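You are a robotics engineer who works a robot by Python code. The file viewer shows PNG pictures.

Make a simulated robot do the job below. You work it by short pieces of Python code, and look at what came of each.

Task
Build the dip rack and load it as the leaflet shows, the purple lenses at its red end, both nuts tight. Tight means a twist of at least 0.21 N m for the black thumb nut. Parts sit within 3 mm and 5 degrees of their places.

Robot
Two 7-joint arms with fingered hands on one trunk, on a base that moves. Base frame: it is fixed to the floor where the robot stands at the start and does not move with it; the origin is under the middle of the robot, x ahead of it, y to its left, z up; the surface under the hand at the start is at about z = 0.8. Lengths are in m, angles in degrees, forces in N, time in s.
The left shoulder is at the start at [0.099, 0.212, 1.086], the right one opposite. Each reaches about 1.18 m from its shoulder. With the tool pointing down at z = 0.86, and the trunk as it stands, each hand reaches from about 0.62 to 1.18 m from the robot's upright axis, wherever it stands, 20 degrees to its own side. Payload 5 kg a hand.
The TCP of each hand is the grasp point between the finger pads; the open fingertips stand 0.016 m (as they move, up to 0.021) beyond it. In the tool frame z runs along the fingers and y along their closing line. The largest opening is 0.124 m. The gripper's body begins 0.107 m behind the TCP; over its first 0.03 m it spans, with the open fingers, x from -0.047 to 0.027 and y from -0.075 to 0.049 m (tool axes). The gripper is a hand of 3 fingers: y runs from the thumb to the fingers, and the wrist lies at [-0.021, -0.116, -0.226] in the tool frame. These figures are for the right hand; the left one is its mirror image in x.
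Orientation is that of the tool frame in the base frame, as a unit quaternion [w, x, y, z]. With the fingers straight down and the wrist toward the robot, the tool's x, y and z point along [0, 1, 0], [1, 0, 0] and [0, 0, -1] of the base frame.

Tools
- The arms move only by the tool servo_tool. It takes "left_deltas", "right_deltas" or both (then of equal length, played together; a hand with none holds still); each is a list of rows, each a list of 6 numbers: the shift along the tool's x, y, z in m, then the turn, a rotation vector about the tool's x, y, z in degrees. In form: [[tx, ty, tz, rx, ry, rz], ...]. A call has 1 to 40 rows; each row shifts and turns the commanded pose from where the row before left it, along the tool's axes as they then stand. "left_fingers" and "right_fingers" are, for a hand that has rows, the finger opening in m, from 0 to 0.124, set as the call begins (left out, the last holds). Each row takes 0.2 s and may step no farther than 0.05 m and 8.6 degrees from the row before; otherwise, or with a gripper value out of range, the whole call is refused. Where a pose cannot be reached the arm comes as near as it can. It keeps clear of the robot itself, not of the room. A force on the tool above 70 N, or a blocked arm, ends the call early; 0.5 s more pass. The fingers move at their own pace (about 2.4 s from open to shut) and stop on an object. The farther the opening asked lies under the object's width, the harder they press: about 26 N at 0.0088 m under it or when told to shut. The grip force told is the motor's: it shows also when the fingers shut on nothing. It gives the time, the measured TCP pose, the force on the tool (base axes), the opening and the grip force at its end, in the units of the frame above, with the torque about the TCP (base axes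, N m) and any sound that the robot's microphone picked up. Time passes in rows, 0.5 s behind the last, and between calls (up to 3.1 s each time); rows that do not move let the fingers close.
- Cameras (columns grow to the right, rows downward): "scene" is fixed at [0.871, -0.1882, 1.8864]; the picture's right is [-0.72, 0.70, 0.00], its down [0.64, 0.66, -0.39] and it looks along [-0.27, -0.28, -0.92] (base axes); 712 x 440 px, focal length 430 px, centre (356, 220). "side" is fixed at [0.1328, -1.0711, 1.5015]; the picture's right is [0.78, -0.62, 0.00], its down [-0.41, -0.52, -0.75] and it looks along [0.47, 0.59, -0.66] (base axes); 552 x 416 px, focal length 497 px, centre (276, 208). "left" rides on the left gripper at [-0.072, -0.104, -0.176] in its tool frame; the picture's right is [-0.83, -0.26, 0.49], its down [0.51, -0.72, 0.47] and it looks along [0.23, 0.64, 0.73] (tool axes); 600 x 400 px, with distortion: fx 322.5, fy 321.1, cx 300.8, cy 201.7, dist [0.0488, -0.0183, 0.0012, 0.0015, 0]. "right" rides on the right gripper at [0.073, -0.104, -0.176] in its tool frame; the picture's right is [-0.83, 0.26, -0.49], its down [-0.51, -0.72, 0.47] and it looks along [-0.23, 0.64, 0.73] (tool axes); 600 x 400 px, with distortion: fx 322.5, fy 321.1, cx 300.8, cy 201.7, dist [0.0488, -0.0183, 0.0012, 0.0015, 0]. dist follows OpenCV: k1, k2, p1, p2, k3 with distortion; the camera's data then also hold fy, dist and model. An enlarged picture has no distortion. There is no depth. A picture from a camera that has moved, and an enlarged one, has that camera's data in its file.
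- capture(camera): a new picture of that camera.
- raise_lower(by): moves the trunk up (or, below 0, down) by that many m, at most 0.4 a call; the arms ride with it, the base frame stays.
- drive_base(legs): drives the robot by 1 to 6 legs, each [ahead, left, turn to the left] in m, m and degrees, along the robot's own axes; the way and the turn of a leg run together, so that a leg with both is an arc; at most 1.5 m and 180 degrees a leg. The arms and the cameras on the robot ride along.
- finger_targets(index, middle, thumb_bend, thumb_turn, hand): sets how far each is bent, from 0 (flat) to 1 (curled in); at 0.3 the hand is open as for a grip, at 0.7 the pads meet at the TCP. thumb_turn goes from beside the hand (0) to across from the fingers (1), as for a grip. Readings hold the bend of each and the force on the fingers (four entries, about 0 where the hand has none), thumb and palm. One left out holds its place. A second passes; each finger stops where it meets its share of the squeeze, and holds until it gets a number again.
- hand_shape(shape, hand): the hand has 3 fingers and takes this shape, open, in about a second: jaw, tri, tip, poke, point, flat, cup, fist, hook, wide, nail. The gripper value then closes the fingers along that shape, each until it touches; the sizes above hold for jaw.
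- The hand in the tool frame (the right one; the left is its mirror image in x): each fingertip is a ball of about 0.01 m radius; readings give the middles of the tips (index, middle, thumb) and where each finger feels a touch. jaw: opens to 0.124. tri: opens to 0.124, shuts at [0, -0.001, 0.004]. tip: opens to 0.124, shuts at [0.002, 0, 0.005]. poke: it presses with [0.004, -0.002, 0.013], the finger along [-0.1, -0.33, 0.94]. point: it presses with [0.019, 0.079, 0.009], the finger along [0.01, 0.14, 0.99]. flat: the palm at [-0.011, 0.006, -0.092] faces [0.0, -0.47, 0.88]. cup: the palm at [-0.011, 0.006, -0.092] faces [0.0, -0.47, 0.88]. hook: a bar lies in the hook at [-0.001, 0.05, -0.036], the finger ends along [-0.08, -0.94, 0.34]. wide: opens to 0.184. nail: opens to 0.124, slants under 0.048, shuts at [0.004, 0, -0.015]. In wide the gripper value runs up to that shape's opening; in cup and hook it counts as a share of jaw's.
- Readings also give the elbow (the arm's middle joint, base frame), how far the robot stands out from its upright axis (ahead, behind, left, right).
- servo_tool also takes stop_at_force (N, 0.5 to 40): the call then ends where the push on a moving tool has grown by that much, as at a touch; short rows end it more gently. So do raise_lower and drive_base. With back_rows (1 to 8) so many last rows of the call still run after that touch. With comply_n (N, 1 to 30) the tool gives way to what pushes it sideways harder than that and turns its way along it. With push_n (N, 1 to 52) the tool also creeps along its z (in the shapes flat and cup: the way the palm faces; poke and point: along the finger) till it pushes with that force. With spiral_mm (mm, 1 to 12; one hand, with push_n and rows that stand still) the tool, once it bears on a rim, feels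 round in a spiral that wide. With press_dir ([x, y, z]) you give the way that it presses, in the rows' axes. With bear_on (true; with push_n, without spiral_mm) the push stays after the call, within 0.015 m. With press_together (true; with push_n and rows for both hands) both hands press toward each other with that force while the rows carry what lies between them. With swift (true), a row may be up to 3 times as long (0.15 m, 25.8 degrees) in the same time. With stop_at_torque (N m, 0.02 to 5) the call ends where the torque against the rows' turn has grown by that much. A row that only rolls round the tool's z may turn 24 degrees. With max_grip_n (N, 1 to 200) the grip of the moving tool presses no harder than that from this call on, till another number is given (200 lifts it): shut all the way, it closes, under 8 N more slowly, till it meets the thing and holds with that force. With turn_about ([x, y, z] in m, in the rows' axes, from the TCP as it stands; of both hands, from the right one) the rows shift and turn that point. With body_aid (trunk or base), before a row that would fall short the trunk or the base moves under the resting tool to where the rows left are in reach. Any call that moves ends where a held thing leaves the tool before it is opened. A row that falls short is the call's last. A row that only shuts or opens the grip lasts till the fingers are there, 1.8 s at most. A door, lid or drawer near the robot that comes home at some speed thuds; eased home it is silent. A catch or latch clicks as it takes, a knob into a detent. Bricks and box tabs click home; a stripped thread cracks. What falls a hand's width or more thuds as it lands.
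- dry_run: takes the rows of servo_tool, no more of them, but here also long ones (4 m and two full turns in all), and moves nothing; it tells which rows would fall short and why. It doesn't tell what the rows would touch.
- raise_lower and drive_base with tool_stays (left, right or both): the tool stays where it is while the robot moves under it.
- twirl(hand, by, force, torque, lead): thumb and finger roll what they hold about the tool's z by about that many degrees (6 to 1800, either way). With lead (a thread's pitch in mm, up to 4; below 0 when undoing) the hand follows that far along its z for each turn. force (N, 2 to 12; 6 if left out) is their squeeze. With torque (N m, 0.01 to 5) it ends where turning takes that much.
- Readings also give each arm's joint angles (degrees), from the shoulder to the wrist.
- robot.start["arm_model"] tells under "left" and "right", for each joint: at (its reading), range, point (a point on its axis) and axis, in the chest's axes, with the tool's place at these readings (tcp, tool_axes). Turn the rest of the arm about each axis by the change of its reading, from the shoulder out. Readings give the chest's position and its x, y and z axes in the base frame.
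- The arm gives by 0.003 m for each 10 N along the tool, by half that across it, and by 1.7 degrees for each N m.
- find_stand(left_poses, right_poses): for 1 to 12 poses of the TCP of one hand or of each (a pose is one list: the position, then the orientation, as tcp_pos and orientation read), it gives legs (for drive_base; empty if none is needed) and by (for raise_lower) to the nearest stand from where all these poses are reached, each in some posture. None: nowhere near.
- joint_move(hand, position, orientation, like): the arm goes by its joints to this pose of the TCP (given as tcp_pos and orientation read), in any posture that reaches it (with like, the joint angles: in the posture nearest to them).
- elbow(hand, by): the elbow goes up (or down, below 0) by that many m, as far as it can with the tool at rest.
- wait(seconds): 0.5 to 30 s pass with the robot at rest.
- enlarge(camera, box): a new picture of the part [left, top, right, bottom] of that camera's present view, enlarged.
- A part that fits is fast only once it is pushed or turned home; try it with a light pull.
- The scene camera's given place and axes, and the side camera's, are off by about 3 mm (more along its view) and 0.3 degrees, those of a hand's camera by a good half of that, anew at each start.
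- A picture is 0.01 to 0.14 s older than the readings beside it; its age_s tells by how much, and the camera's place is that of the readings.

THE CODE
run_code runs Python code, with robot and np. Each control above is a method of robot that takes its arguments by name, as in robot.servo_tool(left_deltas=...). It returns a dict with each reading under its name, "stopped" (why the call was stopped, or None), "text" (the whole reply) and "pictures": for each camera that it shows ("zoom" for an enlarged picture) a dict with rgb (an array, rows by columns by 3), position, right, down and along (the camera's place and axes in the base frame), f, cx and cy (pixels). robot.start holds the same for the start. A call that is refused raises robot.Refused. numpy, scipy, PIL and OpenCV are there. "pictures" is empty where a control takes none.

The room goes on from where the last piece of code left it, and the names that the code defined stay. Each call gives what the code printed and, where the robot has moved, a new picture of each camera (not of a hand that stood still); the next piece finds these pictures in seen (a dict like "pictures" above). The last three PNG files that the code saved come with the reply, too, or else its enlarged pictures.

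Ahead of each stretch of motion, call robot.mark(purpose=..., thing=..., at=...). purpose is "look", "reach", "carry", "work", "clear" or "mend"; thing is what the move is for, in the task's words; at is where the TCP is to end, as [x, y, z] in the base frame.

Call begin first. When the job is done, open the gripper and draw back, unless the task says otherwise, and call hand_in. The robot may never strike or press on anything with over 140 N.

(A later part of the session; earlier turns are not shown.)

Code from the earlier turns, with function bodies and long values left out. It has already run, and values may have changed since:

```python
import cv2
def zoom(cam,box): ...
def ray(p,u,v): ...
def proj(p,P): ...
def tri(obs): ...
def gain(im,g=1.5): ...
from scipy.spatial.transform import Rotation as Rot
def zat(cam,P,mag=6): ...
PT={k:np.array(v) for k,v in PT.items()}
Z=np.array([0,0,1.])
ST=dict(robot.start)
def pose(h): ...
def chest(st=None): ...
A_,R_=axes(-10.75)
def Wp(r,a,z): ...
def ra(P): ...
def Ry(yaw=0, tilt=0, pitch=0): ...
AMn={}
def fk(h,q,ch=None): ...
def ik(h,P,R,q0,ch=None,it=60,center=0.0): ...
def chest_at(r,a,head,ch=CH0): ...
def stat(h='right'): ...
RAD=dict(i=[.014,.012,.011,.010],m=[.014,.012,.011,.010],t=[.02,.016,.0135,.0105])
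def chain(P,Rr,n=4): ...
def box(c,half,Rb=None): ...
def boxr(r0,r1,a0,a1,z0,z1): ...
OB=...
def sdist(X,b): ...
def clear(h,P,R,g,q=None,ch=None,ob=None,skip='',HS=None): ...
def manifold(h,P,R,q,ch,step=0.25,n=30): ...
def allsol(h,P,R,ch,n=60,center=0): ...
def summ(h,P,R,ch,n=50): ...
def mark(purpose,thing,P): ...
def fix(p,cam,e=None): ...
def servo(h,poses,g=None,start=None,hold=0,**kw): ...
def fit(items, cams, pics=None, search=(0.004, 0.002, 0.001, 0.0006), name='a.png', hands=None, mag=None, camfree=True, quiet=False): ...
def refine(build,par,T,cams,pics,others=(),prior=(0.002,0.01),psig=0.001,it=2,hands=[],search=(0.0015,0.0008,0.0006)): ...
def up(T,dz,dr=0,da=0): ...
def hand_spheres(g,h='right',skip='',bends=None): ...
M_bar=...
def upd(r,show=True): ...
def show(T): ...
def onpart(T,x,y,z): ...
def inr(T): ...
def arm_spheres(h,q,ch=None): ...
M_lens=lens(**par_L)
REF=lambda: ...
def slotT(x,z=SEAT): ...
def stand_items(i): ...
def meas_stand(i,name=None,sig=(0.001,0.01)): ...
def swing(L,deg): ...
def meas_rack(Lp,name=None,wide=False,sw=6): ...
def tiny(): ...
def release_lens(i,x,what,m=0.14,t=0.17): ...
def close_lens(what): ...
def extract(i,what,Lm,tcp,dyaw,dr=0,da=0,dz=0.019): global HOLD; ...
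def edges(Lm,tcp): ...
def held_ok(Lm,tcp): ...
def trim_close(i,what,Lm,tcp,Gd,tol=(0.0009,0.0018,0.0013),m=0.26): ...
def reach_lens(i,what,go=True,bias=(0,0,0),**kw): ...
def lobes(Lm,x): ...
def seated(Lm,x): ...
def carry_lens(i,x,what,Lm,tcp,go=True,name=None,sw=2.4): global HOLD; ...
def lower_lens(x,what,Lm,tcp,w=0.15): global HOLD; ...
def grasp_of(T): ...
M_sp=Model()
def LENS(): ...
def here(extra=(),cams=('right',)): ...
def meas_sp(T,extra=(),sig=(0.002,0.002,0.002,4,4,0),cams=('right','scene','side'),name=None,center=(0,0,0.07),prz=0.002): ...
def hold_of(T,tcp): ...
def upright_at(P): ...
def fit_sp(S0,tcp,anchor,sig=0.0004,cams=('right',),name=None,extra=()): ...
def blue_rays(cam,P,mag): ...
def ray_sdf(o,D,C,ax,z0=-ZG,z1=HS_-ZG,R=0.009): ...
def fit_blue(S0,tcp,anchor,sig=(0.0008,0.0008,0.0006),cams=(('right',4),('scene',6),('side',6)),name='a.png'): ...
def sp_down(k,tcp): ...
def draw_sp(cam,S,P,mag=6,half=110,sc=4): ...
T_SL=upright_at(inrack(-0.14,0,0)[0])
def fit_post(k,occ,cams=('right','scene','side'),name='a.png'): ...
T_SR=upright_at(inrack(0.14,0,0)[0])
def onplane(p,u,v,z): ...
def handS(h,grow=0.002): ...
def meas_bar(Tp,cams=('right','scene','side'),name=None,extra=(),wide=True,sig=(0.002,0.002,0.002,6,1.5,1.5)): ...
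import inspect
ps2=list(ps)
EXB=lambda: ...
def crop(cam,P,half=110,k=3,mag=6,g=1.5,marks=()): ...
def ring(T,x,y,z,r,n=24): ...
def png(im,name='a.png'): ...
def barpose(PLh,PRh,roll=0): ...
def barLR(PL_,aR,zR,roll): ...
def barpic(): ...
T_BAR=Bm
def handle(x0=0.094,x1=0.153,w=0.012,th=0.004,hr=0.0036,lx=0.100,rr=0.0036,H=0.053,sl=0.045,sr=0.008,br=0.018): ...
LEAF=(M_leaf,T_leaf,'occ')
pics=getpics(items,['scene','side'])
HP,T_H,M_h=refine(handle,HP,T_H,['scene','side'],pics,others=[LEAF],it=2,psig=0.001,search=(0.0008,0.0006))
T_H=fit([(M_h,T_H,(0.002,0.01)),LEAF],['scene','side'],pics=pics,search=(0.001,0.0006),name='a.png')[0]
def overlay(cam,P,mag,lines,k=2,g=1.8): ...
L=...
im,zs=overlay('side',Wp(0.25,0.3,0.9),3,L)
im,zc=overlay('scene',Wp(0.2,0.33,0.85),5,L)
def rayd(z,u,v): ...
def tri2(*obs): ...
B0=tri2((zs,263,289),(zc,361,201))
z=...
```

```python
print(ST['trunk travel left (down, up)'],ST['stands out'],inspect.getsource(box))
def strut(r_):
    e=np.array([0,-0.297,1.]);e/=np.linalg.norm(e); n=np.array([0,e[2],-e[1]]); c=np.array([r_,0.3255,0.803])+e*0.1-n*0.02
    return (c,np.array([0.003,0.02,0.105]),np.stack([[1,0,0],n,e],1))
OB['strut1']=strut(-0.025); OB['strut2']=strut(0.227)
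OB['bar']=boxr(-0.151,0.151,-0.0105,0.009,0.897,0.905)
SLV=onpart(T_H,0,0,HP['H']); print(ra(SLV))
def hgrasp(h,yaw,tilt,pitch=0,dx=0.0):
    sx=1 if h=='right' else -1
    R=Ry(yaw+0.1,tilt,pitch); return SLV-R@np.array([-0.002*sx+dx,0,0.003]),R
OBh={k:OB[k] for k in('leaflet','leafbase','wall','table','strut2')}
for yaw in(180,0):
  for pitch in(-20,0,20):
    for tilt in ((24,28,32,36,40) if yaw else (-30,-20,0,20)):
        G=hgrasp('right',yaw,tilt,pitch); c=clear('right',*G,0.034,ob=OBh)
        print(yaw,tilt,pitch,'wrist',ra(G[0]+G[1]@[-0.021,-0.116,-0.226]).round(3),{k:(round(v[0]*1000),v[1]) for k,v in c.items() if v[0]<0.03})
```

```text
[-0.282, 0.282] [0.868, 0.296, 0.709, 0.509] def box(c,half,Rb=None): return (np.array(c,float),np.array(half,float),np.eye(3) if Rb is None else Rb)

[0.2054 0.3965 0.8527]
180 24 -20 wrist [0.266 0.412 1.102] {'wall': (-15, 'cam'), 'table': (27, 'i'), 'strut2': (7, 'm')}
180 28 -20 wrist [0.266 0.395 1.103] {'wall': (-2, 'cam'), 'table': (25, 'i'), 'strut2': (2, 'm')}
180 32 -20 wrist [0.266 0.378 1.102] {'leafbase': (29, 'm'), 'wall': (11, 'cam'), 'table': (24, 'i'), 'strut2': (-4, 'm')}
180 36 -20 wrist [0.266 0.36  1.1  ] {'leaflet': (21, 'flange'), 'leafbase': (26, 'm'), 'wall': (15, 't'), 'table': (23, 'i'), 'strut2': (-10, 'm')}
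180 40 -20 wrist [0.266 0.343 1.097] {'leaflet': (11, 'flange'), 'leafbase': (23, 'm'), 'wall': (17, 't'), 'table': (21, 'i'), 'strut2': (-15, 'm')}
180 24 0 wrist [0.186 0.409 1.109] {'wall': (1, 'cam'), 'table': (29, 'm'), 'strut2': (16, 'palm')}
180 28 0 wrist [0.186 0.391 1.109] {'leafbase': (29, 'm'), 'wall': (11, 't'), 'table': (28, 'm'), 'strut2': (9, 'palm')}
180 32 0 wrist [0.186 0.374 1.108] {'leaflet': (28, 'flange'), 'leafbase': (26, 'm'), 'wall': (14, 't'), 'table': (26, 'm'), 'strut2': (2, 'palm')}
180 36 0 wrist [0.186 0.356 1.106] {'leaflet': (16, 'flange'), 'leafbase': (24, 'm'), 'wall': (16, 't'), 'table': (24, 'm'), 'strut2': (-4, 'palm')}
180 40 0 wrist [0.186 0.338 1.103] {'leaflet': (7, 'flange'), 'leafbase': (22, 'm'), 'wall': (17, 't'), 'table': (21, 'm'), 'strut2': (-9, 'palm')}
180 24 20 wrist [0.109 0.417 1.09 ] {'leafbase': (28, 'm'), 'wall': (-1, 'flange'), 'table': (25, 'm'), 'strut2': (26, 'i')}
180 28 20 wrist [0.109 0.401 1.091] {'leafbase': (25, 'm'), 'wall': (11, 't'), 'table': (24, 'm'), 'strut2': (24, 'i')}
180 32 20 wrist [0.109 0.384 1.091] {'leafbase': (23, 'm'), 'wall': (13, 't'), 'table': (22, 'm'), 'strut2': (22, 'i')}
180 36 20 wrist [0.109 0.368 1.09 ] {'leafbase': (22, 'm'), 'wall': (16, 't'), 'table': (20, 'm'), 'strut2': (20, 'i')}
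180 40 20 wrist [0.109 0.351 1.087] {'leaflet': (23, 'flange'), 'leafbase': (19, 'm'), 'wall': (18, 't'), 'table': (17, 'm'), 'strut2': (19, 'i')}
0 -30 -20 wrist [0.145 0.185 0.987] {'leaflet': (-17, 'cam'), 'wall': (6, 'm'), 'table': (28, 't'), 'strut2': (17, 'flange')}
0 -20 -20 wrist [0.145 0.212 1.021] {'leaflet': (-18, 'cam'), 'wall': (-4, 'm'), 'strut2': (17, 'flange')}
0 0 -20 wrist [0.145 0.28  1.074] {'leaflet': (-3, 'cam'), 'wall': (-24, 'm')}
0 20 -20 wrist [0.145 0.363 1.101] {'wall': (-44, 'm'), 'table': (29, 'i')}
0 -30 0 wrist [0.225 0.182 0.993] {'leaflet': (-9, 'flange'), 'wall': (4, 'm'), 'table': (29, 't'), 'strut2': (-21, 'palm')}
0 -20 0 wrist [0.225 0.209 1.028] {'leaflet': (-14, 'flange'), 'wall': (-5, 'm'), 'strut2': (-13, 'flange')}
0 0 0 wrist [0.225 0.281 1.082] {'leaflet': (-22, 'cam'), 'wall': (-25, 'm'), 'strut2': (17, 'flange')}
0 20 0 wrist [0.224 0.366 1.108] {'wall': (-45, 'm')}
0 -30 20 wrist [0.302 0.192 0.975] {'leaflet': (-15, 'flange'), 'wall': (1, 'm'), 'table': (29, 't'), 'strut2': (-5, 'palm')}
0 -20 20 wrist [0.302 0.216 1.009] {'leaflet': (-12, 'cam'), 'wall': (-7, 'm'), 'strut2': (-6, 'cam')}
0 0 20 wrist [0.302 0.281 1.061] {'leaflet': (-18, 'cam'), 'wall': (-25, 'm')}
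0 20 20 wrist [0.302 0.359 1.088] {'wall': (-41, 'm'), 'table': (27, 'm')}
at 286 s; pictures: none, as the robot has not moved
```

```python
for c in(0,0.2):
    q=np.array([124.2,39.1,-86.8,43.6,125.1,-85,-82.7])
    for P,R in ps2: q,e,m=ik('right',P,R,q,None,it=14,center=c)
    print(c,q.round(1),ra(fk('right',q)[2][3]).round(3))
qa=np.array([139.6,25.3,-96.2,119.3,59.2,-87.7,98.2]); print('actual',qa,ra(fk('right',qa)[2][3]).round(3))
pts=fk('right',qa)[2]; print(ra(pts).round(3),np.linalg.norm(pts[3]-pts[1]),np.linalg.norm(pts[5]-pts[3]))
print('left',ST['left_joint angles'],show(pose('left')),ra(np.array(ST['left_elbow'])).round(3),AMn['left']['rng'].tolist())
OBa={k:OB[k] for k in('leaflet','leafbase','wall','table','strut1','strut2','sill','leaf2')}
def scan(h,G,ch,g=0.034,seed=None,ob=None,HS=None,step=0.15):
    seeds=[seed] if seed is not None else []
    out=[]
    for s in seeds:
        for q,m in manifold(h,*G,s,ch,step=step,n=14):
            lo,hi=AMn[h]['rng'].T; m=min((q-lo).min(),(hi-q).min())
            S2,N2=arm_spheres(h,q,ch); X=ra(S2[:,:3]); d={k:(sdist(X,b)-S2[:,3]).min() for k,b in (ob or OBa).items()}
            print('   ',q.round(0),'m%3.0f'%m,'elbow',ra(fk(h,q,ch)[2][3]).round(2),{k:round(v*1000) for k,v in d.items() if v<0.05})
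G=hgrasp('right',180,31,6)
for r_,a_ in((0.079,-0.52),(0.079,-0.45)):
    print(r_,a_); scan('right',G,chest_at(r_,a_,0),seed=np.array([130,30,-100,70,80,-70,-110.]))
```

```text
0 [139.6  25.3 -97.2 119.1  59.4 -86.7  98.3] [ 0.464 -0.147  1.195]
0.2 [134.6  25.6 -92.  119.   57.  -90.8  95.8] [ 0.467 -0.141  1.159]
actual [139.6  25.3 -96.2 119.3  59.2 -87.7  98.2] [ 0.464 -0.147  1.195]
[[ 0.208 -0.583  1.092]
 [ 0.292 -0.583  1.092]
 [ 0.353 -0.457  1.123]
 [ 0.464 -0.147  1.195]
 [ 0.321 -0.119  1.187]
 [ 0.023 -0.133  1.154]
 [ 0.024 -0.096  1.113]] 0.47975796868289644 0.44308024956459646
left [111.7, 60.4, -44.0, 103.0, 62.5, -97.7, 40.2] raz [-330.    94.4 1076.7] ang [10.75  0.16 -0.  ] [-0.536 -0.325  1.056] [[-66.0, 170.0], [-23.0, 147.0], [-147.0, 147.0], [2.0, 144.0], [-164.0, 164.0], [-115.0, 115.0], [-172.0, 172.0]]
0.079 -0.52
    [ 112.   18.  -59.   66.   66. -115. -136.] m  0 elbow [0.41 0.03 0.99] {'leaflet': -69, 'wall': -5, 'strut2': -11}
    [ 115.   20.  -65.   66.   71. -112. -135.] m  3 elbow [0.42 0.03 1.01] {'leaflet': -64, 'wall': -6, 'strut2': -2}
    [ 117.   21.  -71.   66.   76. -109. -134.] m  6 elbow [0.43 0.03 1.03] {'leaflet': -58, 'wall': -6, 'strut2': 6}
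    [ 120.   22.  -76.   66.   81. -106. -134.] m  9 elbow [0.43 0.03 1.05] {'leaflet': -52, 'wall': -6, 'strut2': 14}
    [ 123.   22.  -82.   66.   86. -103. -133.] m 12 elbow [0.44 0.03 1.07] {'leaflet': -45, 'wall': -6, 'strut2': 22}
    [ 126.   22.  -88.   66.   90. -100. -133.] m 15 elbow [0.44 0.03 1.09] {'leaflet': -39, 'wall': -6, 'strut2': 30}
    [ 130.   22.  -94.   66.   95.  -97. -133.] m 18 elbow [0.44 0.03 1.11] {'leaflet': -32, 'wall': -6, 'strut2': 37}
    [ 133.   22. -100.   66.   99.  -94. -134.] m 21 elbow [0.44 0.03 1.13] {'leaflet': -26, 'wall': -6, 'strut2': 44}
    [ 136.   21. -105.   66.  104.  -91. -134.] m 24 elbow [0.43 0.03 1.15] {'leaflet': -19, 'wall': -6, 'strut2': 50}
    [ 139.   21. -111.   66.  108.  -88. -135.] m 27 elbow [0.43 0.03 1.17] {'leaflet': -13, 'wall': -6}
    [ 141.   19. -117.   66.  113.  -85. -136.] m 29 elbow [0.42 0.03 1.19] {'leaflet': -7, 'wall': -5}
    [ 144.   18. -123.   66.  118.  -82. -138.] m 24 elbow [0.41 0.03 1.21] {'leaflet': -1, 'wall': -5}
    [ 147.   16. -128.   66.  123.  -79. -139.] m 19 elbow [0.4  0.02 1.23] {'leaflet': 4, 'wall': -5}
    [ 149.   14. -133.   66.  128.  -77. -141.] m 14 elbow [0.38 0.02 1.24] {'leaflet': 9, 'wall': -5}
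    [ 151.   12. -139.   66.  133.  -74. -143.] m  8 elbow [0.37 0.02 1.26] {'leaflet': 14, 'wall': -5}
    [ 153.   10. -144.   66.  138.  -72. -146.] m  3 elbow [0.35 0.02 1.27] {'leaflet': 17, 'wall': -4}
0.079 -0.45
    [ 112.   26.  -65.   82.   76. -114. -125.] m  1 elbow [0.47 0.08 0.99] {'leaflet': -74, 'wall': -6, 'strut2': 4}
    [ 115.   27.  -70.   82.   80. -110. -125.] m  5 elbow [0.48 0.08 1.01] {'leaflet': -67, 'wall': -6, 'strut2': 13}
    [ 119.   28.  -76.   82.   84. -107. -124.] m  8 elbow [0.49 0.08 1.04] {'leaflet': -60, 'wall': -6, 'strut2': 21}
    [ 122.   29.  -82.   82.   88. -103. -124.] m 12 elbow [0.49 0.08 1.06] {'leaflet': -52, 'wall': -6, 'strut2': 29}
    [ 126.   29.  -88.   82.   92. -100. -124.] m 15 elbow [0.49 0.08 1.09] {'leaflet': -43, 'wall': -6, 'strut2': 37}
    [ 130.   29.  -93.   82.   95.  -96. -124.] m 19 elbow [0.49 0.08 1.11] {'leaflet': -33, 'wall': -6, 'strut2': 44}
    [ 133.   29.  -99.   82.   99.  -93. -124.] m 22 elbow [0.49 0.08 1.14] {'leaflet': -25, 'wall': -6}
    [ 137.   28. -105.   82.  103.  -90. -125.] m 25 elbow [0.48 0.08 1.16] {'leaflet': -17, 'wall': -6}
    [ 141.   27. -111.   82.  107.  -86. -126.] m 29 elbow [0.48 0.08 1.18] {'leaflet': -10, 'wall': -6}
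    [ 144.   26. -116.   82.  111.  -83. -127.] m 26 elbow [0.47 0.08 1.21] {'leaflet': -3, 'wall': -6}
    [ 147.   24. -122.   82.  115.  -79. -129.] m 23 elbow [0.46 0.07 1.23] {'leaflet': 4, 'wall': -6}
    [ 150.   22. -127.   82.  119.  -76. -130.] m 20 elbow [0.44 0.07 1.25] {'leaflet': 10, 'wall': -6}
    [ 153.   20. -132.   82.  124.  -73. -132.] m 15 elbow [0.43 0.07 1.27] {'leaflet': 16, 'wall': -6}
    [ 156.   18. -137.   82.  128.  -70. -135.] m 10 elbow [0.41 0.06 1.29] {'leaflet': 21, 'wall': -6}
    [ 158.   15. -142.   82.  133.  -67. -137.] m  5 elbow [0.39 0.06 1.31] {'leaflet': 22, 'wall': -6}
    [ 160.   12. -147.   82.  138.  -65. -140.] m  0 elbow [0.37 0.06 1.32] {'leaflet': 23, 'wall': -5}
at 286 s; pictures: none, as the robot has not moved
```

```python
def chest_guess(by):
    pit=np.radians(36.2*(1-0.9*by/0.282)); R=Rot.from_rotvec([0,pit,0]).as_matrix(); return np.array([0.0826-0.09*by/0.282,0,1.0978+by]),R
def allclear(h,G,g,q,ch,ob=None,HS=None):
    c=clear(h,*G,g,q,ch,ob=ob or OBa,HS=HS); k=min(c,key=lambda k:c[k][0]); return c[k][0],k,c[k][1],c
def bestpost(h,G,g,ch,seed,HS=None,ob=None,mmin=8):
    b=None; lo,hi=AMn[h]['rng'].T
    for q,_ in manifold(h,*G,seed,ch,step=0.2,n=10):
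        m=min((q-lo).min(),(hi-q).min())
        if m<mmin: continue
        S2,N2=arm_spheres(h,q,ch); X=ra(S2[:,:3]); d={k:(sdist(X,bb)-S2[:,3]).min() for k,bb in (ob or OBa).items()}
        s=min(d.values())
        if b is None or s>b[0]: b=(s,q,m,d)
    return b
for by in(0.1,0.2,0.28):
  for r_ in(-0.1,0.0,0.079):
    for a_ in(-0.5,-0.42):
      for tilt in(33,36):
        G=hgrasp('right',180,tilt,9); ch=chest_at(r_,a_,0,chest_guess(by)); b=bestpost('right',G,0.034,ch,np.array([110,30,-100,70,80,-70,-110.]))
        if b: print(by,r_,a_,tilt,b[1].round(0),'m%.0f'%b[2],'elbow',ra(fk('right',b[1],ch)[2][3]).round(2),{k:round(v*1000) for k,v in b[3].items() if v<0.05})
for tilt in(33,36,39):
  for pitch in(4,8,12):
    c=clear('right',*hgrasp('right',180,tilt,pitch),0.034,ob=OBh); print(tilt,pitch,{k:(round(v[0]*1000),v[1]) for k,v in c.items() if v[0]<0.03})
```

```text
0.1 -0.1 -0.5 33 [ 130.   27. -133.   67.  114.  -71. -146.] m14 elbow [ 0.31 -0.    1.28] {'leaflet': 14, 'wall': 4}
0.1 -0.1 -0.5 36 [ 130.   29. -133.   70.  112.  -68. -143.] m14 elbow [ 0.32 -0.01  1.28] {'leaflet': 3, 'wall': 16}
0.1 -0.1 -0.42 33 [ 126.   40. -118.   85.   98.  -78. -134.] m29 elbow [0.39 0.03 1.25] {'leaflet': 4, 'wall': 2}
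0.1 -0.1 -0.42 36 [ 135.   36. -134.   87.  105.  -66. -133.] m13 elbow [0.37 0.03 1.31] {'leaflet': 2, 'wall': 14}
0.1 0.0 -0.5 33 [ 132.   17. -139.   66.  123.  -68. -142.] m8 elbow [0.33 0.02 1.3 ] {'leaflet': 14, 'wall': 3}
0.1 0.0 -0.5 36 [ 133.   18. -139.   69.  120.  -65. -139.] m8 elbow [0.34 0.02 1.31] {'leaflet': 3, 'wall': 15}
0.1 0.0 -0.42 33 [ 125.   32. -117.   84.  100.  -78. -126.] m30 elbow [0.44 0.07 1.25] {'leaflet': 4, 'wall': 1}
0.1 0.0 -0.42 36 [ 134.   28. -132.   87.  107.  -66. -126.] m15 elbow [0.41 0.07 1.31] {'leaflet': 2, 'wall': 14}
0.1 0.079 -0.5 33 [ 131.   11. -138.   64.  125.  -69. -138.] m9 elbow [0.36 0.03 1.3 ] {'leaflet': 14, 'wall': 2}
0.1 0.079 -0.5 36 [ 132.   12. -138.   67.  122.  -66. -135.] m9 elbow [0.37 0.03 1.3 ] {'leaflet': 3, 'wall': 15}
0.1 0.079 -0.42 33 [ 124.   25. -116.   82.  101.  -78. -122.] m31 elbow [0.46 0.09 1.25] {'leaflet': 4, 'wall': 1}
0.1 0.079 -0.42 36 [ 133.   21. -130.   85.  109.  -67. -122.] m17 elbow [0.43 0.09 1.31] {'leaflet': 1, 'wall': 14}
0.2 -0.1 -0.5 33 [ 108.   21. -137.   53.  119.  -66. -152.] m10 elbow [ 0.26 -0.    1.31] {'leaflet': 17, 'wall': 6}
0.2 -0.1 -0.5 36 [ 109.   22. -137.   57.  116.  -62. -149.] m10 elbow [ 0.27 -0.01  1.32] {'leaflet': 5, 'wall': 18}
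0.2 -0.1 -0.42 33 [ 114.   29. -138.   74.  111.  -61. -140.] m9 elbow [0.32 0.05 1.35] {'leaflet': 15, 'wall': 3}
0.2 -0.1 -0.42 36 [ 111.   33. -131.   77.  102.  -63. -136.] m16 elbow [0.35 0.04 1.33] {'leaflet': 4, 'wall': 15}
0.2 0.0 -0.5 33 [ 108.   14. -136.   52.  120.  -67. -146.] m11 elbow [0.3  0.01 1.31] {'leaflet': 15, 'wall': 4}
0.2 0.0 -0.5 36 [ 109.   15. -136.   56.  117.  -63. -143.] m11 elbow [0.31 0.01 1.32] {'leaflet': 4, 'wall': 16}
0.2 0.0 -0.42 33 [  98.   30. -106.   74.   89.  -79. -130.] m36 elbow [0.42 0.05 1.25] {'leaflet': 2, 'wall': 1}
0.2 0.0 -0.42 36 [ 107.   27. -122.   76.   97.  -68. -128.] m25 elbow [0.4  0.06 1.3 ] {'leaflet': 2, 'wall': 14}
0.2 0.079 -0.5 33 [ 107.    7. -135.   49.  122.  -68. -143.] m12 elbow [0.33 0.02 1.3 ] {'leaflet': 14, 'wall': 3}
0.2 0.079 -0.5 36 [ 108.    9. -135.   53.  119.  -64. -139.] m12 elbow [0.34 0.02 1.31] {'leaflet': 3, 'wall': 15}
0.2 0.079 -0.42 33 [ 113.   14. -135.   71.  114.  -63. -129.] m12 elbow [0.39 0.09 1.35] {'leaflet': 14, 'wall': 1}
0.2 0.079 -0.42 36 [ 106.   20. -121.   74.   98.  -69. -123.] m26 elbow [0.43 0.08 1.3 ] {'leaflet': 2, 'wall': 14}
0.28 -0.1 -0.5 33 [  88.   13. -139.   33.  126.  -66. -161.] m8 elbow [ 0.2  -0.02  1.3 ] {'leaflet': 19, 'wall': 11}
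0.28 -0.1 -0.5 36 [  90.   15. -139.   39.  123.  -61. -157.] m8 elbow [ 0.21 -0.02  1.32] {'leaflet': 7, 'wall': 22}
0.28 -0.1 -0.42 33 [  94.   25. -133.   62.  109.  -61. -144.] m14 elbow [0.29 0.04 1.35] {'leaflet': 16, 'wall': 4}
0.28 -0.1 -0.42 36 [  92.   29. -126.   65.  100.  -61. -140.] m21 elbow [0.32 0.03 1.34] {'leaflet': 4, 'wall': 15}
0.28 0.0 -0.5 33 [  88.    6. -139.   32.  126.  -67. -155.] m8 elbow [ 0.24 -0.01  1.3 ] {'leaflet': 18, 'wall': 8}
0.28 0.0 -0.5 36 [  90.    9. -138.   39.  123.  -62. -151.] m9 elbow [ 0.26 -0.01  1.31] {'leaflet': 5, 'wall': 19}
0.28 0.0 -0.42 33 [  94.   18. -132.   61.  109.  -62. -137.] m15 elbow [0.34 0.06 1.35] {'leaflet': 15, 'wall': 2}
0.28 0.0 -0.42 36 [  91.   22. -125.   65.  100.  -62. -133.] m22 elbow [0.36 0.05 1.34] {'leaflet': 3, 'wall': 14}
0.28 0.079 -0.5 33 [  86.   -1. -138.   26.  126.  -70. -153.] m9 elbow [ 0.26 -0.02  1.28] {'leaflet': 16, 'wall': 7}
0.28 0.079 -0.5 36 [  88.    2. -138.   34.  123.  -64. -148.] m9 elbow [ 0.28 -0.01  1.3 ] {'leaflet': 4, 'wall': 18}
0.28 0.079 -0.42 33 [  95.    9. -138.   59.  118.  -60. -135.] m9 elbow [0.34 0.07 1.36] {'leaflet': 15, 'wall': 2}
0.28 0.079 -0.42 36 [  91.   15. -124.   62.  100.  -64. -129.] m23 elbow [0.39 0.06 1.33] {'leaflet': 2, 'wall': 14}
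33 4 {'leaflet': (26, 'flange'), 'leafbase': (25, 'm'), 'wall': (14, 't'), 'table': (25, 'm'), 'strut2': (4, 'palm')}
33 8 {'leaflet': (28, 'flange'), 'leafbase': (25, 'm'), 'wall': (14, 't'), 'table': (24, 'm'), 'strut2': (10, 'palm')}
33 12 {'leafbase': (24, 'm'), 'wall': (14, 't'), 'table': (23, 'm'), 'strut2': (16, 'palm')}
36 4 {'leaflet': (18, 'flange'), 'leafbase': (23, 'm'), 'wall': (16, 't'), 'table': (24, 'm'), 'strut2': (1, 'palm')}
36 8 {'leaflet': (20, 'flange'), 'leafbase': (23, 'm'), 'wall': (16, 't'), 'table': (23, 'm'), 'strut2': (7, 'palm')}
36 12 {'leaflet': (24, 'flange'), 'leafbase': (22, 'm'), 'wall': (16, 't'), 'table': (22, 'm'), 'strut2': (14, 'palm')}
39 4 {'leaflet': (11, 'flange'), 'leafbase': (22, 'm'), 'wall': (17, 't'), 'table': (21, 'm'), 'strut2': (-2, 'palm')}
39 8 {'leaflet': (13, 'flange'), 'leafbase': (22, 'm'), 'wall': (17, 't'), 'table': (20, 'm'), 'strut2': (5, 'palm')}
39 12 {'leaflet': (17, 'flange'), 'leafbase': (21, 'm'), 'wall': (17, 't'), 'table': (20, 'm'), 'strut2': (12, 'palm')}
at 286 s; pictures: none, as the robot has not moved
```

```python
def pinchS(h,gap,shape='tip',tp=None):
    S,N=hand_spheres(gap,h,skip='imt'); sx=1 if h=='right' else -1; zt=0.004 if shape=='tip' else -0.015; y=gap/2+0.0105
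    tp=np.array([[0.005*sx,y,zt],[-0.0128*sx,-0.0032,-0.0708],[0.002*sx,-y,zt]]) if tp is None else np.array(tp)
    sl=1.0 if shape=='nail' else 0.5; add=[]; N=list(N)
    ji=[np.array([0.009*sx,0.046,-0.102]),tp[0]+[0.003*sx,0.027*sl+0.012,-0.040],tp[0]+[0,0.015*sl,-0.014],tp[0]]
    jm=[np.array([-0.016*sx,0.046,-0.102]),tp[1]+[0,0.045,0.025],tp[1]+[0,0.018,0.015],tp[1]]
    jt=[np.array([0,-0.035,-0.110]),tp[2]+[0,-0.025,-0.050],tp[2]+[0,-0.020*sl,-0.018],tp[2]]
    for j,k in((ji,'i'),(jm,'m'),(jt,'t')): c=chain(np.array(j),np.array(RAD[k])); add+=c; N+=[k]*len(c)
    return np.vstack([S,add]),N
HSn=pinchS('left',0.042,'tip')
OBn={k:OB[k] for k in('leaflet','wall','strut1','sill')}
seedL=np.array([110,40,-80,70,70,-80,-40.])
for by,r_,a_ in((0.15,-0.05,-0.48),(0.15,0.05,-0.48),(0.15,0.15,-0.48)):
  ch=chest_at(r_,a_,0,chest_guess(by)); print(by,r_,a_)
  for n in('N1','N2'):
    for yaw in(-60,-70,-80,-90):
        G=(PT[n]*[1,1,0]+Z*0.8145,Ry(yaw)); b=bestpost('left',G,0.04,ch,seedL,ob=OBn); c=clear('left',*G,0.04,ob=OBn,HS=HSn)
        print('  ',n,yaw,{k:(round(v[0]*1000),v[1]) for k,v in c.items() if v[0]<0.03},b and (b[1].round(0),'m%.0f'%b[2],ra(fk('left',b[1],ch)[2][3]).round(2),{k:round(v*1000) for k,v in b[3].items() if v<0.05}))
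```

```text
0.15 -0.05 -0.48
   N1 -60 {'leaflet': (27, 'cam'), 'wall': (14, 'palm')} (array([ 118.,   20., -137.,   70.,  154.,  -23.,  -53.]), 'm10', array([-0.41,  0.03,  1.29]), {'leaflet': 45, 'wall': 45})
   N1 -70 {'wall': (18, 'palm')} (array([ 115.,   21., -132.,   66.,  155.,  -32.,  -65.]), 'm9', array([-0.41,  0.03,  1.26]), {'wall': 27})
   N1 -80 {'wall': (15, 'flange')} (array([ 112.,   20., -127.,   60.,  154.,  -42.,  -74.]), 'm10', array([-0.4 ,  0.03,  1.24]), {'wall': 8})
   N1 -90 {'wall': (2, 'flange')} (array([ 109.,   19., -123.,   54.,  152.,  -51.,  -83.]), 'm12', array([-0.39,  0.04,  1.22]), {'wall': -13})
   N2 -60 {'leaflet': (-18, 'cam'), 'wall': (20, 'palm'), 'strut1': (17, 'cam')} (array([ 98.,  22., -97.,  69.,  96., -40., -19.]), 'm45', array([-0.41,  0.02,  1.15]), {'leaflet': -10, 'wall': 40, 'strut1': 49})
   N2 -70 {'leaflet': (-20, 'cam'), 'wall': (24, 'palm'), 'strut1': (26, 't')} (array([ 89.,  21., -80.,  64.,  92., -53., -35.]), 'm44', array([-0.4 ,  0.01,  1.09]), {'leaflet': -4, 'wall': 21})
   N2 -80 {'leaflet': (-7, 'cam'), 'wall': (21, 'flange')} (array([ 111.,   14., -126.,   59.,  152.,  -39.,  -68.]), 'm12', array([-0.35,  0.05,  1.24]), {'leaflet': 8, 'wall': 10})
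   N2 -90 {'leaflet': (11, 'cam'), 'wall': (8, 'flange')} (array([ 108.,   12., -122.,   53.,  150.,  -49.,  -77.]), 'm14', array([-0.33,  0.05,  1.22]), {'leaflet': 8, 'wall': -10})
0.15 0.05 -0.48
   N1 -60 {'leaflet': (27, 'cam'), 'wall': (14, 'palm')} (array([ 114.,   32., -127.,   70.,  142.,  -30.,  -53.]), 'm20', array([-0.39, -0.  ,  1.26]), {'leaflet': 45, 'wall': 46})
   N1 -70 {'wall': (18, 'palm')} (array([ 113.,   30., -127.,   65.,  150.,  -38.,  -69.]), 'm14', array([-0.37,  0.  ,  1.25]), {'wall': 30})
   N1 -80 {'wall': (15, 'flange')} (array([ 110.,   29., -122.,   60.,  149.,  -47.,  -78.]), 'm15', array([-0.37,  0.01,  1.23]), {'wall': 9})
   N1 -90 {'wall': (2, 'flange')} (array([ 109.,   26., -124.,   54.,  154.,  -55.,  -89.]), 'm10', array([-0.34,  0.02,  1.23]), {'wall': -9})
   N2 -60 {'leaflet': (-18, 'cam'), 'wall': (20, 'palm'), 'strut1': (17, 'cam')} (array([ 101.,   31., -103.,   72.,  107.,  -38.,  -28.]), 'm44', array([-0.37, -0.  ,  1.18]), {'leaflet': -13, 'wall': 41, 'strut1': 49})
   N2 -70 {'leaflet': (-20, 'cam'), 'wall': (24, 'palm'), 'strut1': (26, 't')} (array([ 115.,   22., -132.,   67.,  154.,  -32.,  -64.]), 'm10', array([-0.32,  0.03,  1.27]), {'leaflet': -2, 'wall': 33})
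   N2 -80 {'leaflet': (-7, 'cam'), 'wall': (21, 'flange')} (array([ 100.,   27., -101.,   62.,  123.,  -50.,  -60.]), 'm41', array([-0.35,  0.01,  1.17]), {'leaflet': 6, 'wall': 5})
   N2 -90 {'leaflet': (11, 'cam'), 'wall': (8, 'flange')} (array([ 109.,   20., -123.,   56.,  152.,  -51.,  -83.]), 'm12', array([-0.3 ,  0.03,  1.23]), {'leaflet': 1, 'wall': -7})
0.15 0.15 -0.48
   N1 -60 {'leaflet': (27, 'cam'), 'wall': (14, 'palm')} (array([ 104.,   42., -108.,   67.,  126.,  -41.,  -53.]), 'm38', array([-0.35, -0.05,  1.2 ]), {'leaflet': 44, 'wall': 45})
   N1 -70 {'wall': (18, 'palm')} (array([ 110.,   37., -122.,   62.,  148.,  -45.,  -74.]), 'm16', array([-0.32, -0.03,  1.23]), {'wall': 32})
   N1 -80 {'wall': (15, 'flange')} (array([ 107.,   35., -117.,   56.,  146.,  -54.,  -83.]), 'm18', array([-0.31, -0.02,  1.21]), {'wall': 12})
   N1 -90 {'wall': (2, 'flange')} (array([  71.,    8.,    7.,   50.,   38., -106.,  -91.]), 'm9', array([-0.13, -0.03,  0.98]), {'leaflet': -1, 'wall': -8})
   N2 -60 {'leaflet': (-18, 'cam'), 'wall': (20, 'palm'), 'strut1': (17, 'cam')} (array([ 100.,   38., -101.,   72.,  112.,  -40.,  -39.]), 'm46', array([-0.33, -0.03,  1.18]), {'leaflet': -13, 'wall': 44, 'strut1': 48})
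   N2 -70 {'leaflet': (-20, 'cam'), 'wall': (24, 'palm'), 'strut1': (26, 't')} (array([ 107.,   34., -115.,   67.,  135.,  -41.,  -61.]), 'm29', array([-0.3 , -0.01,  1.21]), {'leaflet': -6, 'wall': 30})
   N2 -80 {'leaflet': (-7, 'cam'), 'wall': (21, 'flange')} (array([ 96.,  34., -93.,  61., 120., -56., -66.]), 'm44', array([-0.3 , -0.02,  1.15]), {'leaflet': -3, 'wall': 8})
   N2 -90 {'leaflet': (11, 'cam'), 'wall': (8, 'flange')} (array([ 101.,   30., -102.,   56.,  132.,  -61.,  -80.]), 'm32', array([-0.27, -0.  ,  1.17]), {'leaflet': -9, 'wall': -9})
at 286 s; pictures: none, as the robot has not moved
```

```python
def drawS(cam,P,mag,S,k=2,g=1.5,col=(0,255,0)):
    z=zat(cam,P,mag); zf=fix(z,cam); im=cv2.resize(gain(z['rgb'],g),None,fx=k,fy=k,interpolation=cv2.INTER_CUBIC).copy(); m=np.zeros(im.shape[:2],np.uint8)
    Rc=np.stack([zf['right'],zf['down'],zf['along']],1)
    for s in S:
        d=s[:3]-zf['position']; n=d/np.linalg.norm(d); u=np.cross(n,[0.1,0.2,1]);u/=np.linalg.norm(u);v=np.cross(n,u); t=np.arange(24)*np.pi/12
        D=(d+s[3]*(np.outer(np.cos(t),u)+np.outer(np.sin(t),v)))@Rc
        if (D[:,2]<0.02).any(): continue
        uv=(D[:,:2]/D[:,2:]*zf['f']+[zf['cx'],zf['cy']])*k; cv2.fillConvexPoly(m,np.round(uv).astype(np.int32),255)
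    for c in cv2.findContours(m,cv2.RETR_LIST,cv2.CHAIN_APPROX_NONE)[0]: cv2.drawContours(im,[c],-1,col,1)
    return im
def worldS(h,HS=None):
    p,R=pose(h); S,N=HS or pinchS(h,ST[h+'_finger_gap'],ST[h+'_shape'],ST[h+'_fingertips']); S=np.hstack([p+S[:,:3]@R.T,S[:,3:]]); S2,N2=arm_spheres(h,ST[h+'_joint angles']); return np.vstack([S,S2]),N+N2
S,N=worldS('right'); W_=fk('right',ST['right_joint angles'])[2][5]
png(drawS('scene',W_-Z*0.05,3,S),'a.png'); png(drawS('side',W_,1.6,S[[n in('wrist',) for n in N]]),'b.png')
S,N=worldS('left',hand_spheres(0.124,'left')); W_=fk('left',ST['left_joint angles'])[2][5]
png(drawS('scene',W_-Z*0.05,2,S),'c.png')
```

```text
at 286 s; pictures: a.png, b.png, c.png
```

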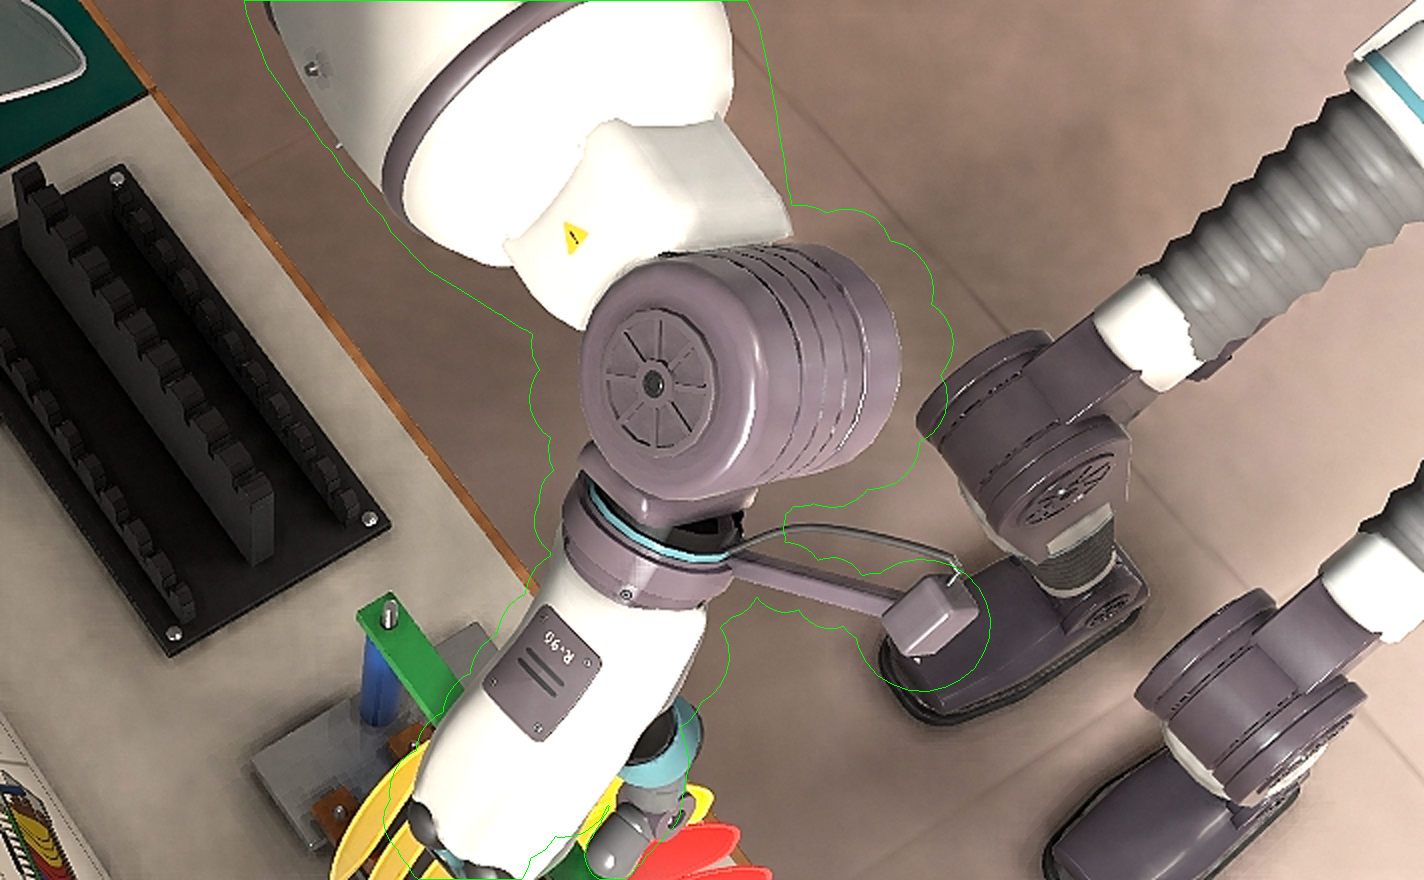

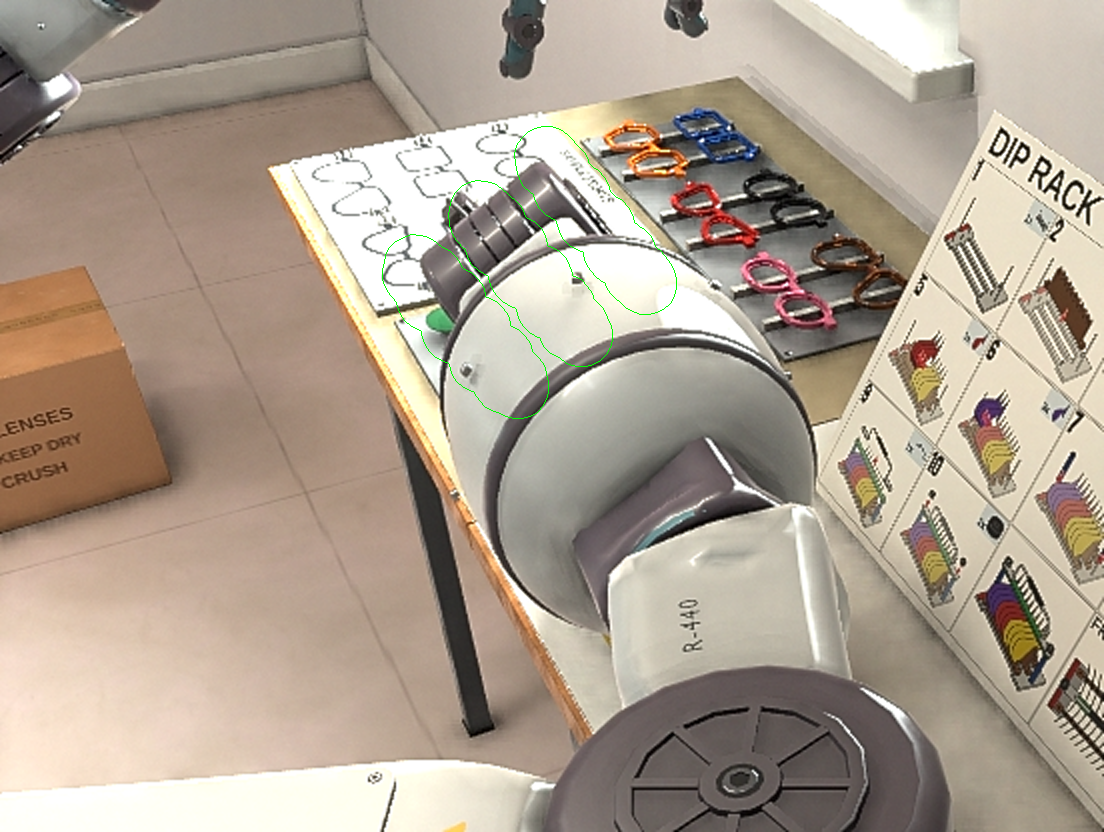

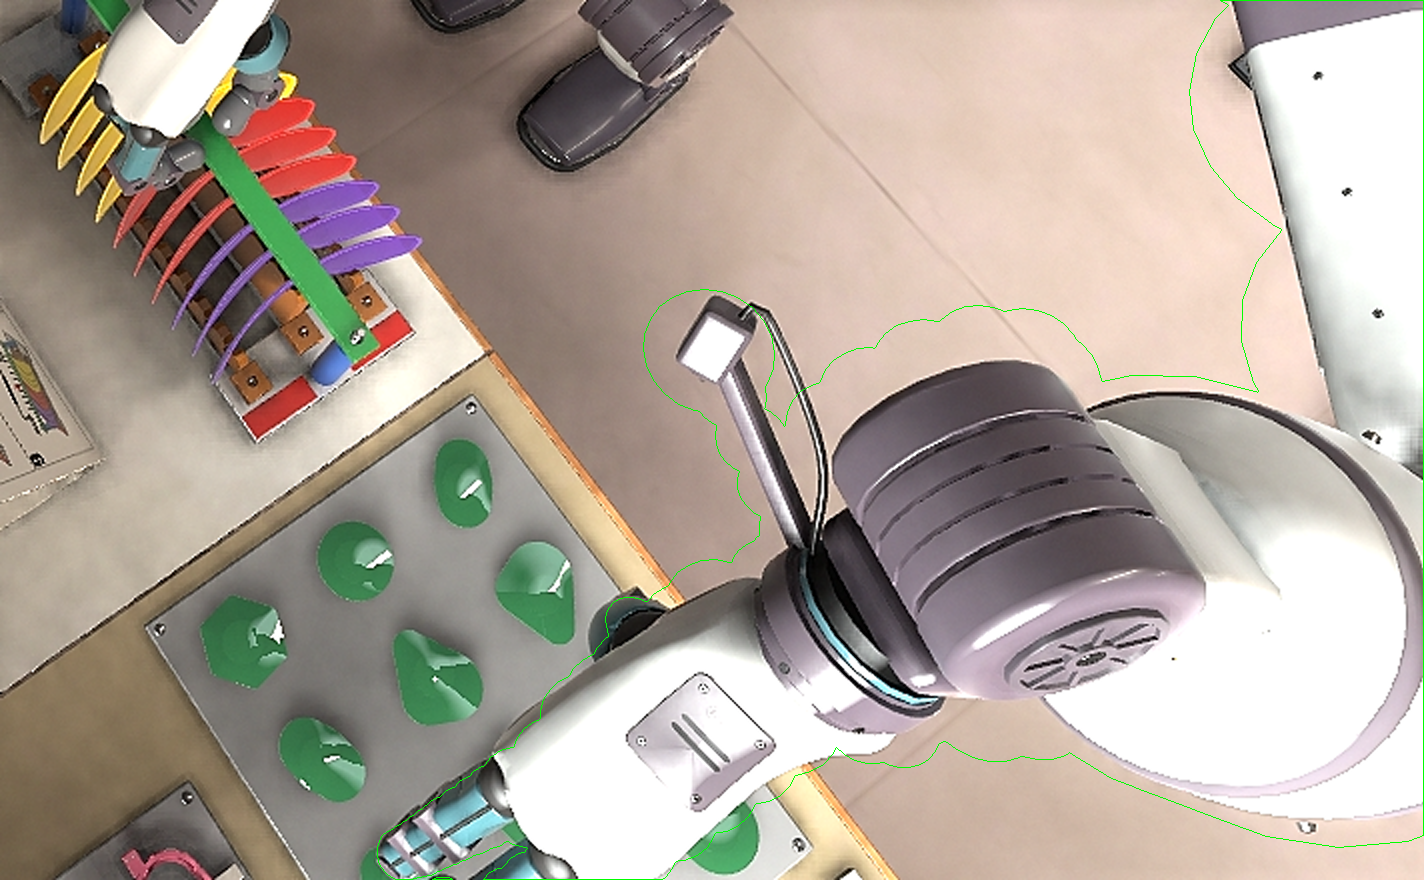

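```python
p0=pose('right')
mark('clear','green bar',p0[0]+Z*0.23)
tg=[p0,up(p0,0.006),up(p0,0.025),up(p0,0.05)]
r=servo('right',tg,g=0.026,start=p0); print(r['stopped']); stat()
if not r['stopped']:
    r=upd(robot.raise_lower(by=0.18)); print(r['stopped']); stat(); stat('left')
print(ST['chest position'],ST['chest axes'],ST['trunk travel left (down, up)'],ST['stands out'],ST['robot x, y, heading'])
print(ra(chest()[0]))
```

```text
t 287.8 stopped: None | right joints allow a turn about the tool's z of: [130.0, -240.0]
None
right raz [0.0024 0.001  0.9463] ang [ 2.6   6.06 12.69] F [ 0.3  0.3 -0.1] M [0.01, -0.04, 0.0] gap 0.0252 grip 0.1 
   q [135.2, 31.8, -89.8, 116.8, 69.2, -76.9, 90.6] bend [0.71, 0.93, 0.5, 1.0] ff [0.0, 0.1, 0.0, 0.0, 0.0, 0.0] 
   tips [[0.0027, 0.0226, -0.0144], [-0.0125, -0.004, -0.0573], [0.0035, -0.0238, -0.0156]] nail
t 290.6 stopped: None | 
None
right raz [0.0024 0.002  1.1235] ang [ 2.53  6.08 12.85] F [ 0.1 -0.2  0.8] M [0.03, 0.03, 0.02] gap 0.0252 grip 0.1 
   q [99.0, 25.5, -61.3, 112.0, 55.9, -96.2, 76.1] bend [0.71, 0.93, 0.5, 1.0] ff [0.0, 0.1, 0.0, 0.0, 0.0, 0.1] 
   tips [[0.0027, 0.0226, -0.0144], [-0.0125, -0.004, -0.0573], [0.0035, -0.0238, -0.0156]] nail
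left raz [-0.3309  0.0948  1.2553] ang [10.75  0.16  0.16] F [ 0.6 -0.4  0.4] M [-0.01, 0.03, -0.02] gap 0.1239 grip 0.0 
   q [92.3, 49.1, -27.9, 97.7, 50.5, -106.0, 31.5] bend [0.3, 0.3, 0.3, 0.97] ff [0.0, 0.0, 0.0, 0.0, 0.0, 0.0] 
   tips [[-0.0093, 0.0708, 0.0041], [0.0162, 0.0716, 0.0054], [0.0, -0.0719, 0.0019]] jaw
[-0.0874, -0.293, 1.2767] [[0.8927, -0.17, -0.4174], [0.187, 0.9824, -0.0002], [0.41, -0.0779, 0.9087]] [-0.462, 0.102] [0.869, 0.26, 0.657, 0.476] [-0.1351, -0.2844, -10.8]
[ 0.0783 -0.6333  1.2767]
at 291 s; pictures: scene, right, left, side
```

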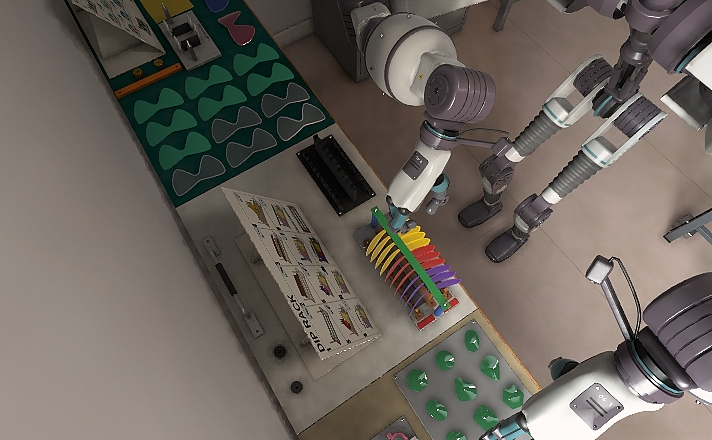

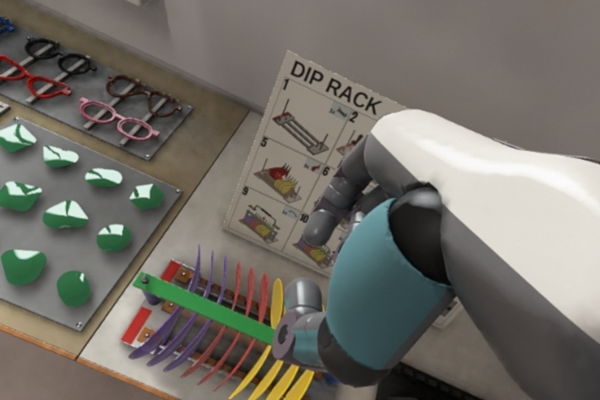

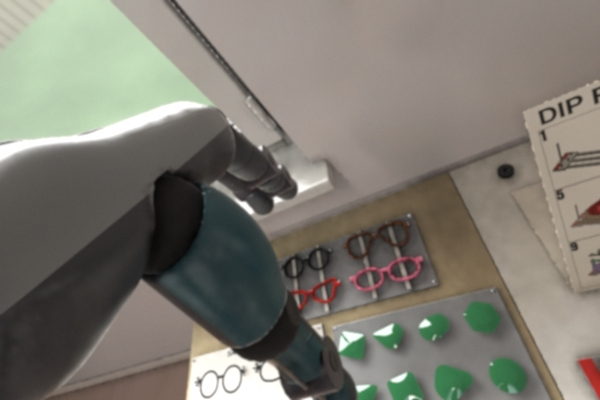

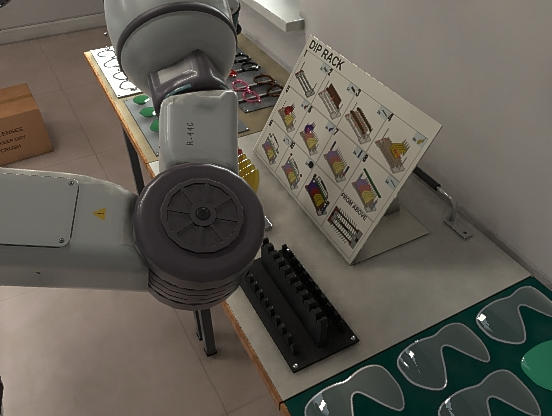

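```python
x,y,hd=ST['robot x, y, heading']; Rz=Rot.from_rotvec([0,0,-np.radians(hd)]).as_matrix(); c=chest(); CH1=(Rz@(c[0]-[x,y,0]),Rz@c[1]); print(CH1)
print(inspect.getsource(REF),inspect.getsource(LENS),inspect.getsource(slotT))
ref=REF(); n0=len(ref)
items=[ref[0]]+[(m,T,(0.001,0.01)) for m,T,_ in ref[1:]]+[(M_lens,T,(0.0015,0.03)) for m,T,_ in LENS()]+[(M_sp,T_SL,(0.001,0.01)),(M_sp,T_SR,(0.001,0.01)),(M_bar,T_BAR,(0.001,0.01))]
Ts=fit(items,['scene','right','side'],search=(0.002,0.001,0.0006),name='a.png',quiet=True)
for i,T in enumerate(Ts): print(i,inr(T))
```

```text
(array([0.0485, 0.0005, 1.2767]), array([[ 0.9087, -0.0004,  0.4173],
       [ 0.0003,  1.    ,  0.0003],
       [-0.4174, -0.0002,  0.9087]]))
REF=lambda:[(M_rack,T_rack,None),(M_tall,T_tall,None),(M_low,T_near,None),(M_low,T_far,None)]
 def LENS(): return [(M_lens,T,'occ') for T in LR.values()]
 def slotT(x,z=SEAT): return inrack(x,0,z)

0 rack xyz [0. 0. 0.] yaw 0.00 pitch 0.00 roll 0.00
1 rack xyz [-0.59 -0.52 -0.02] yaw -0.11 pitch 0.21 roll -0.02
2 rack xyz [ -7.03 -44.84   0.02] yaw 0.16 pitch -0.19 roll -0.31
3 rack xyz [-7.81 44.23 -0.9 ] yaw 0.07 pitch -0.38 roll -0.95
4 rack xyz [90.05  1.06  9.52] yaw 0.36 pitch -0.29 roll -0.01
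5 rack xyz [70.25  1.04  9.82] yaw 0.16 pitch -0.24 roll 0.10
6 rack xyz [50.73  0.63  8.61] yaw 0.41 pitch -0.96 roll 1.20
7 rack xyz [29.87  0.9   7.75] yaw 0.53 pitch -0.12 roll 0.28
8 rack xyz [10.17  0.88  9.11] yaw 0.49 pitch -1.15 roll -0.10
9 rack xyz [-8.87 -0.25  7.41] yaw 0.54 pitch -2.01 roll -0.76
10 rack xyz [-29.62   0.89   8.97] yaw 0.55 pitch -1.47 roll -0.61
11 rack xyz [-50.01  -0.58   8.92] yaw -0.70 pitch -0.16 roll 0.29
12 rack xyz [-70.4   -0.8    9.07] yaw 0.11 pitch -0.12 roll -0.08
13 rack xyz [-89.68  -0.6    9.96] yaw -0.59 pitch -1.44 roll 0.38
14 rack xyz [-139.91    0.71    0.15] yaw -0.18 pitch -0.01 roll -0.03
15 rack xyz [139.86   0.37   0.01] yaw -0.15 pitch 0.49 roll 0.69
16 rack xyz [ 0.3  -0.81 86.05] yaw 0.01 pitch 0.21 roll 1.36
at 291 s; pictures: a.png
```

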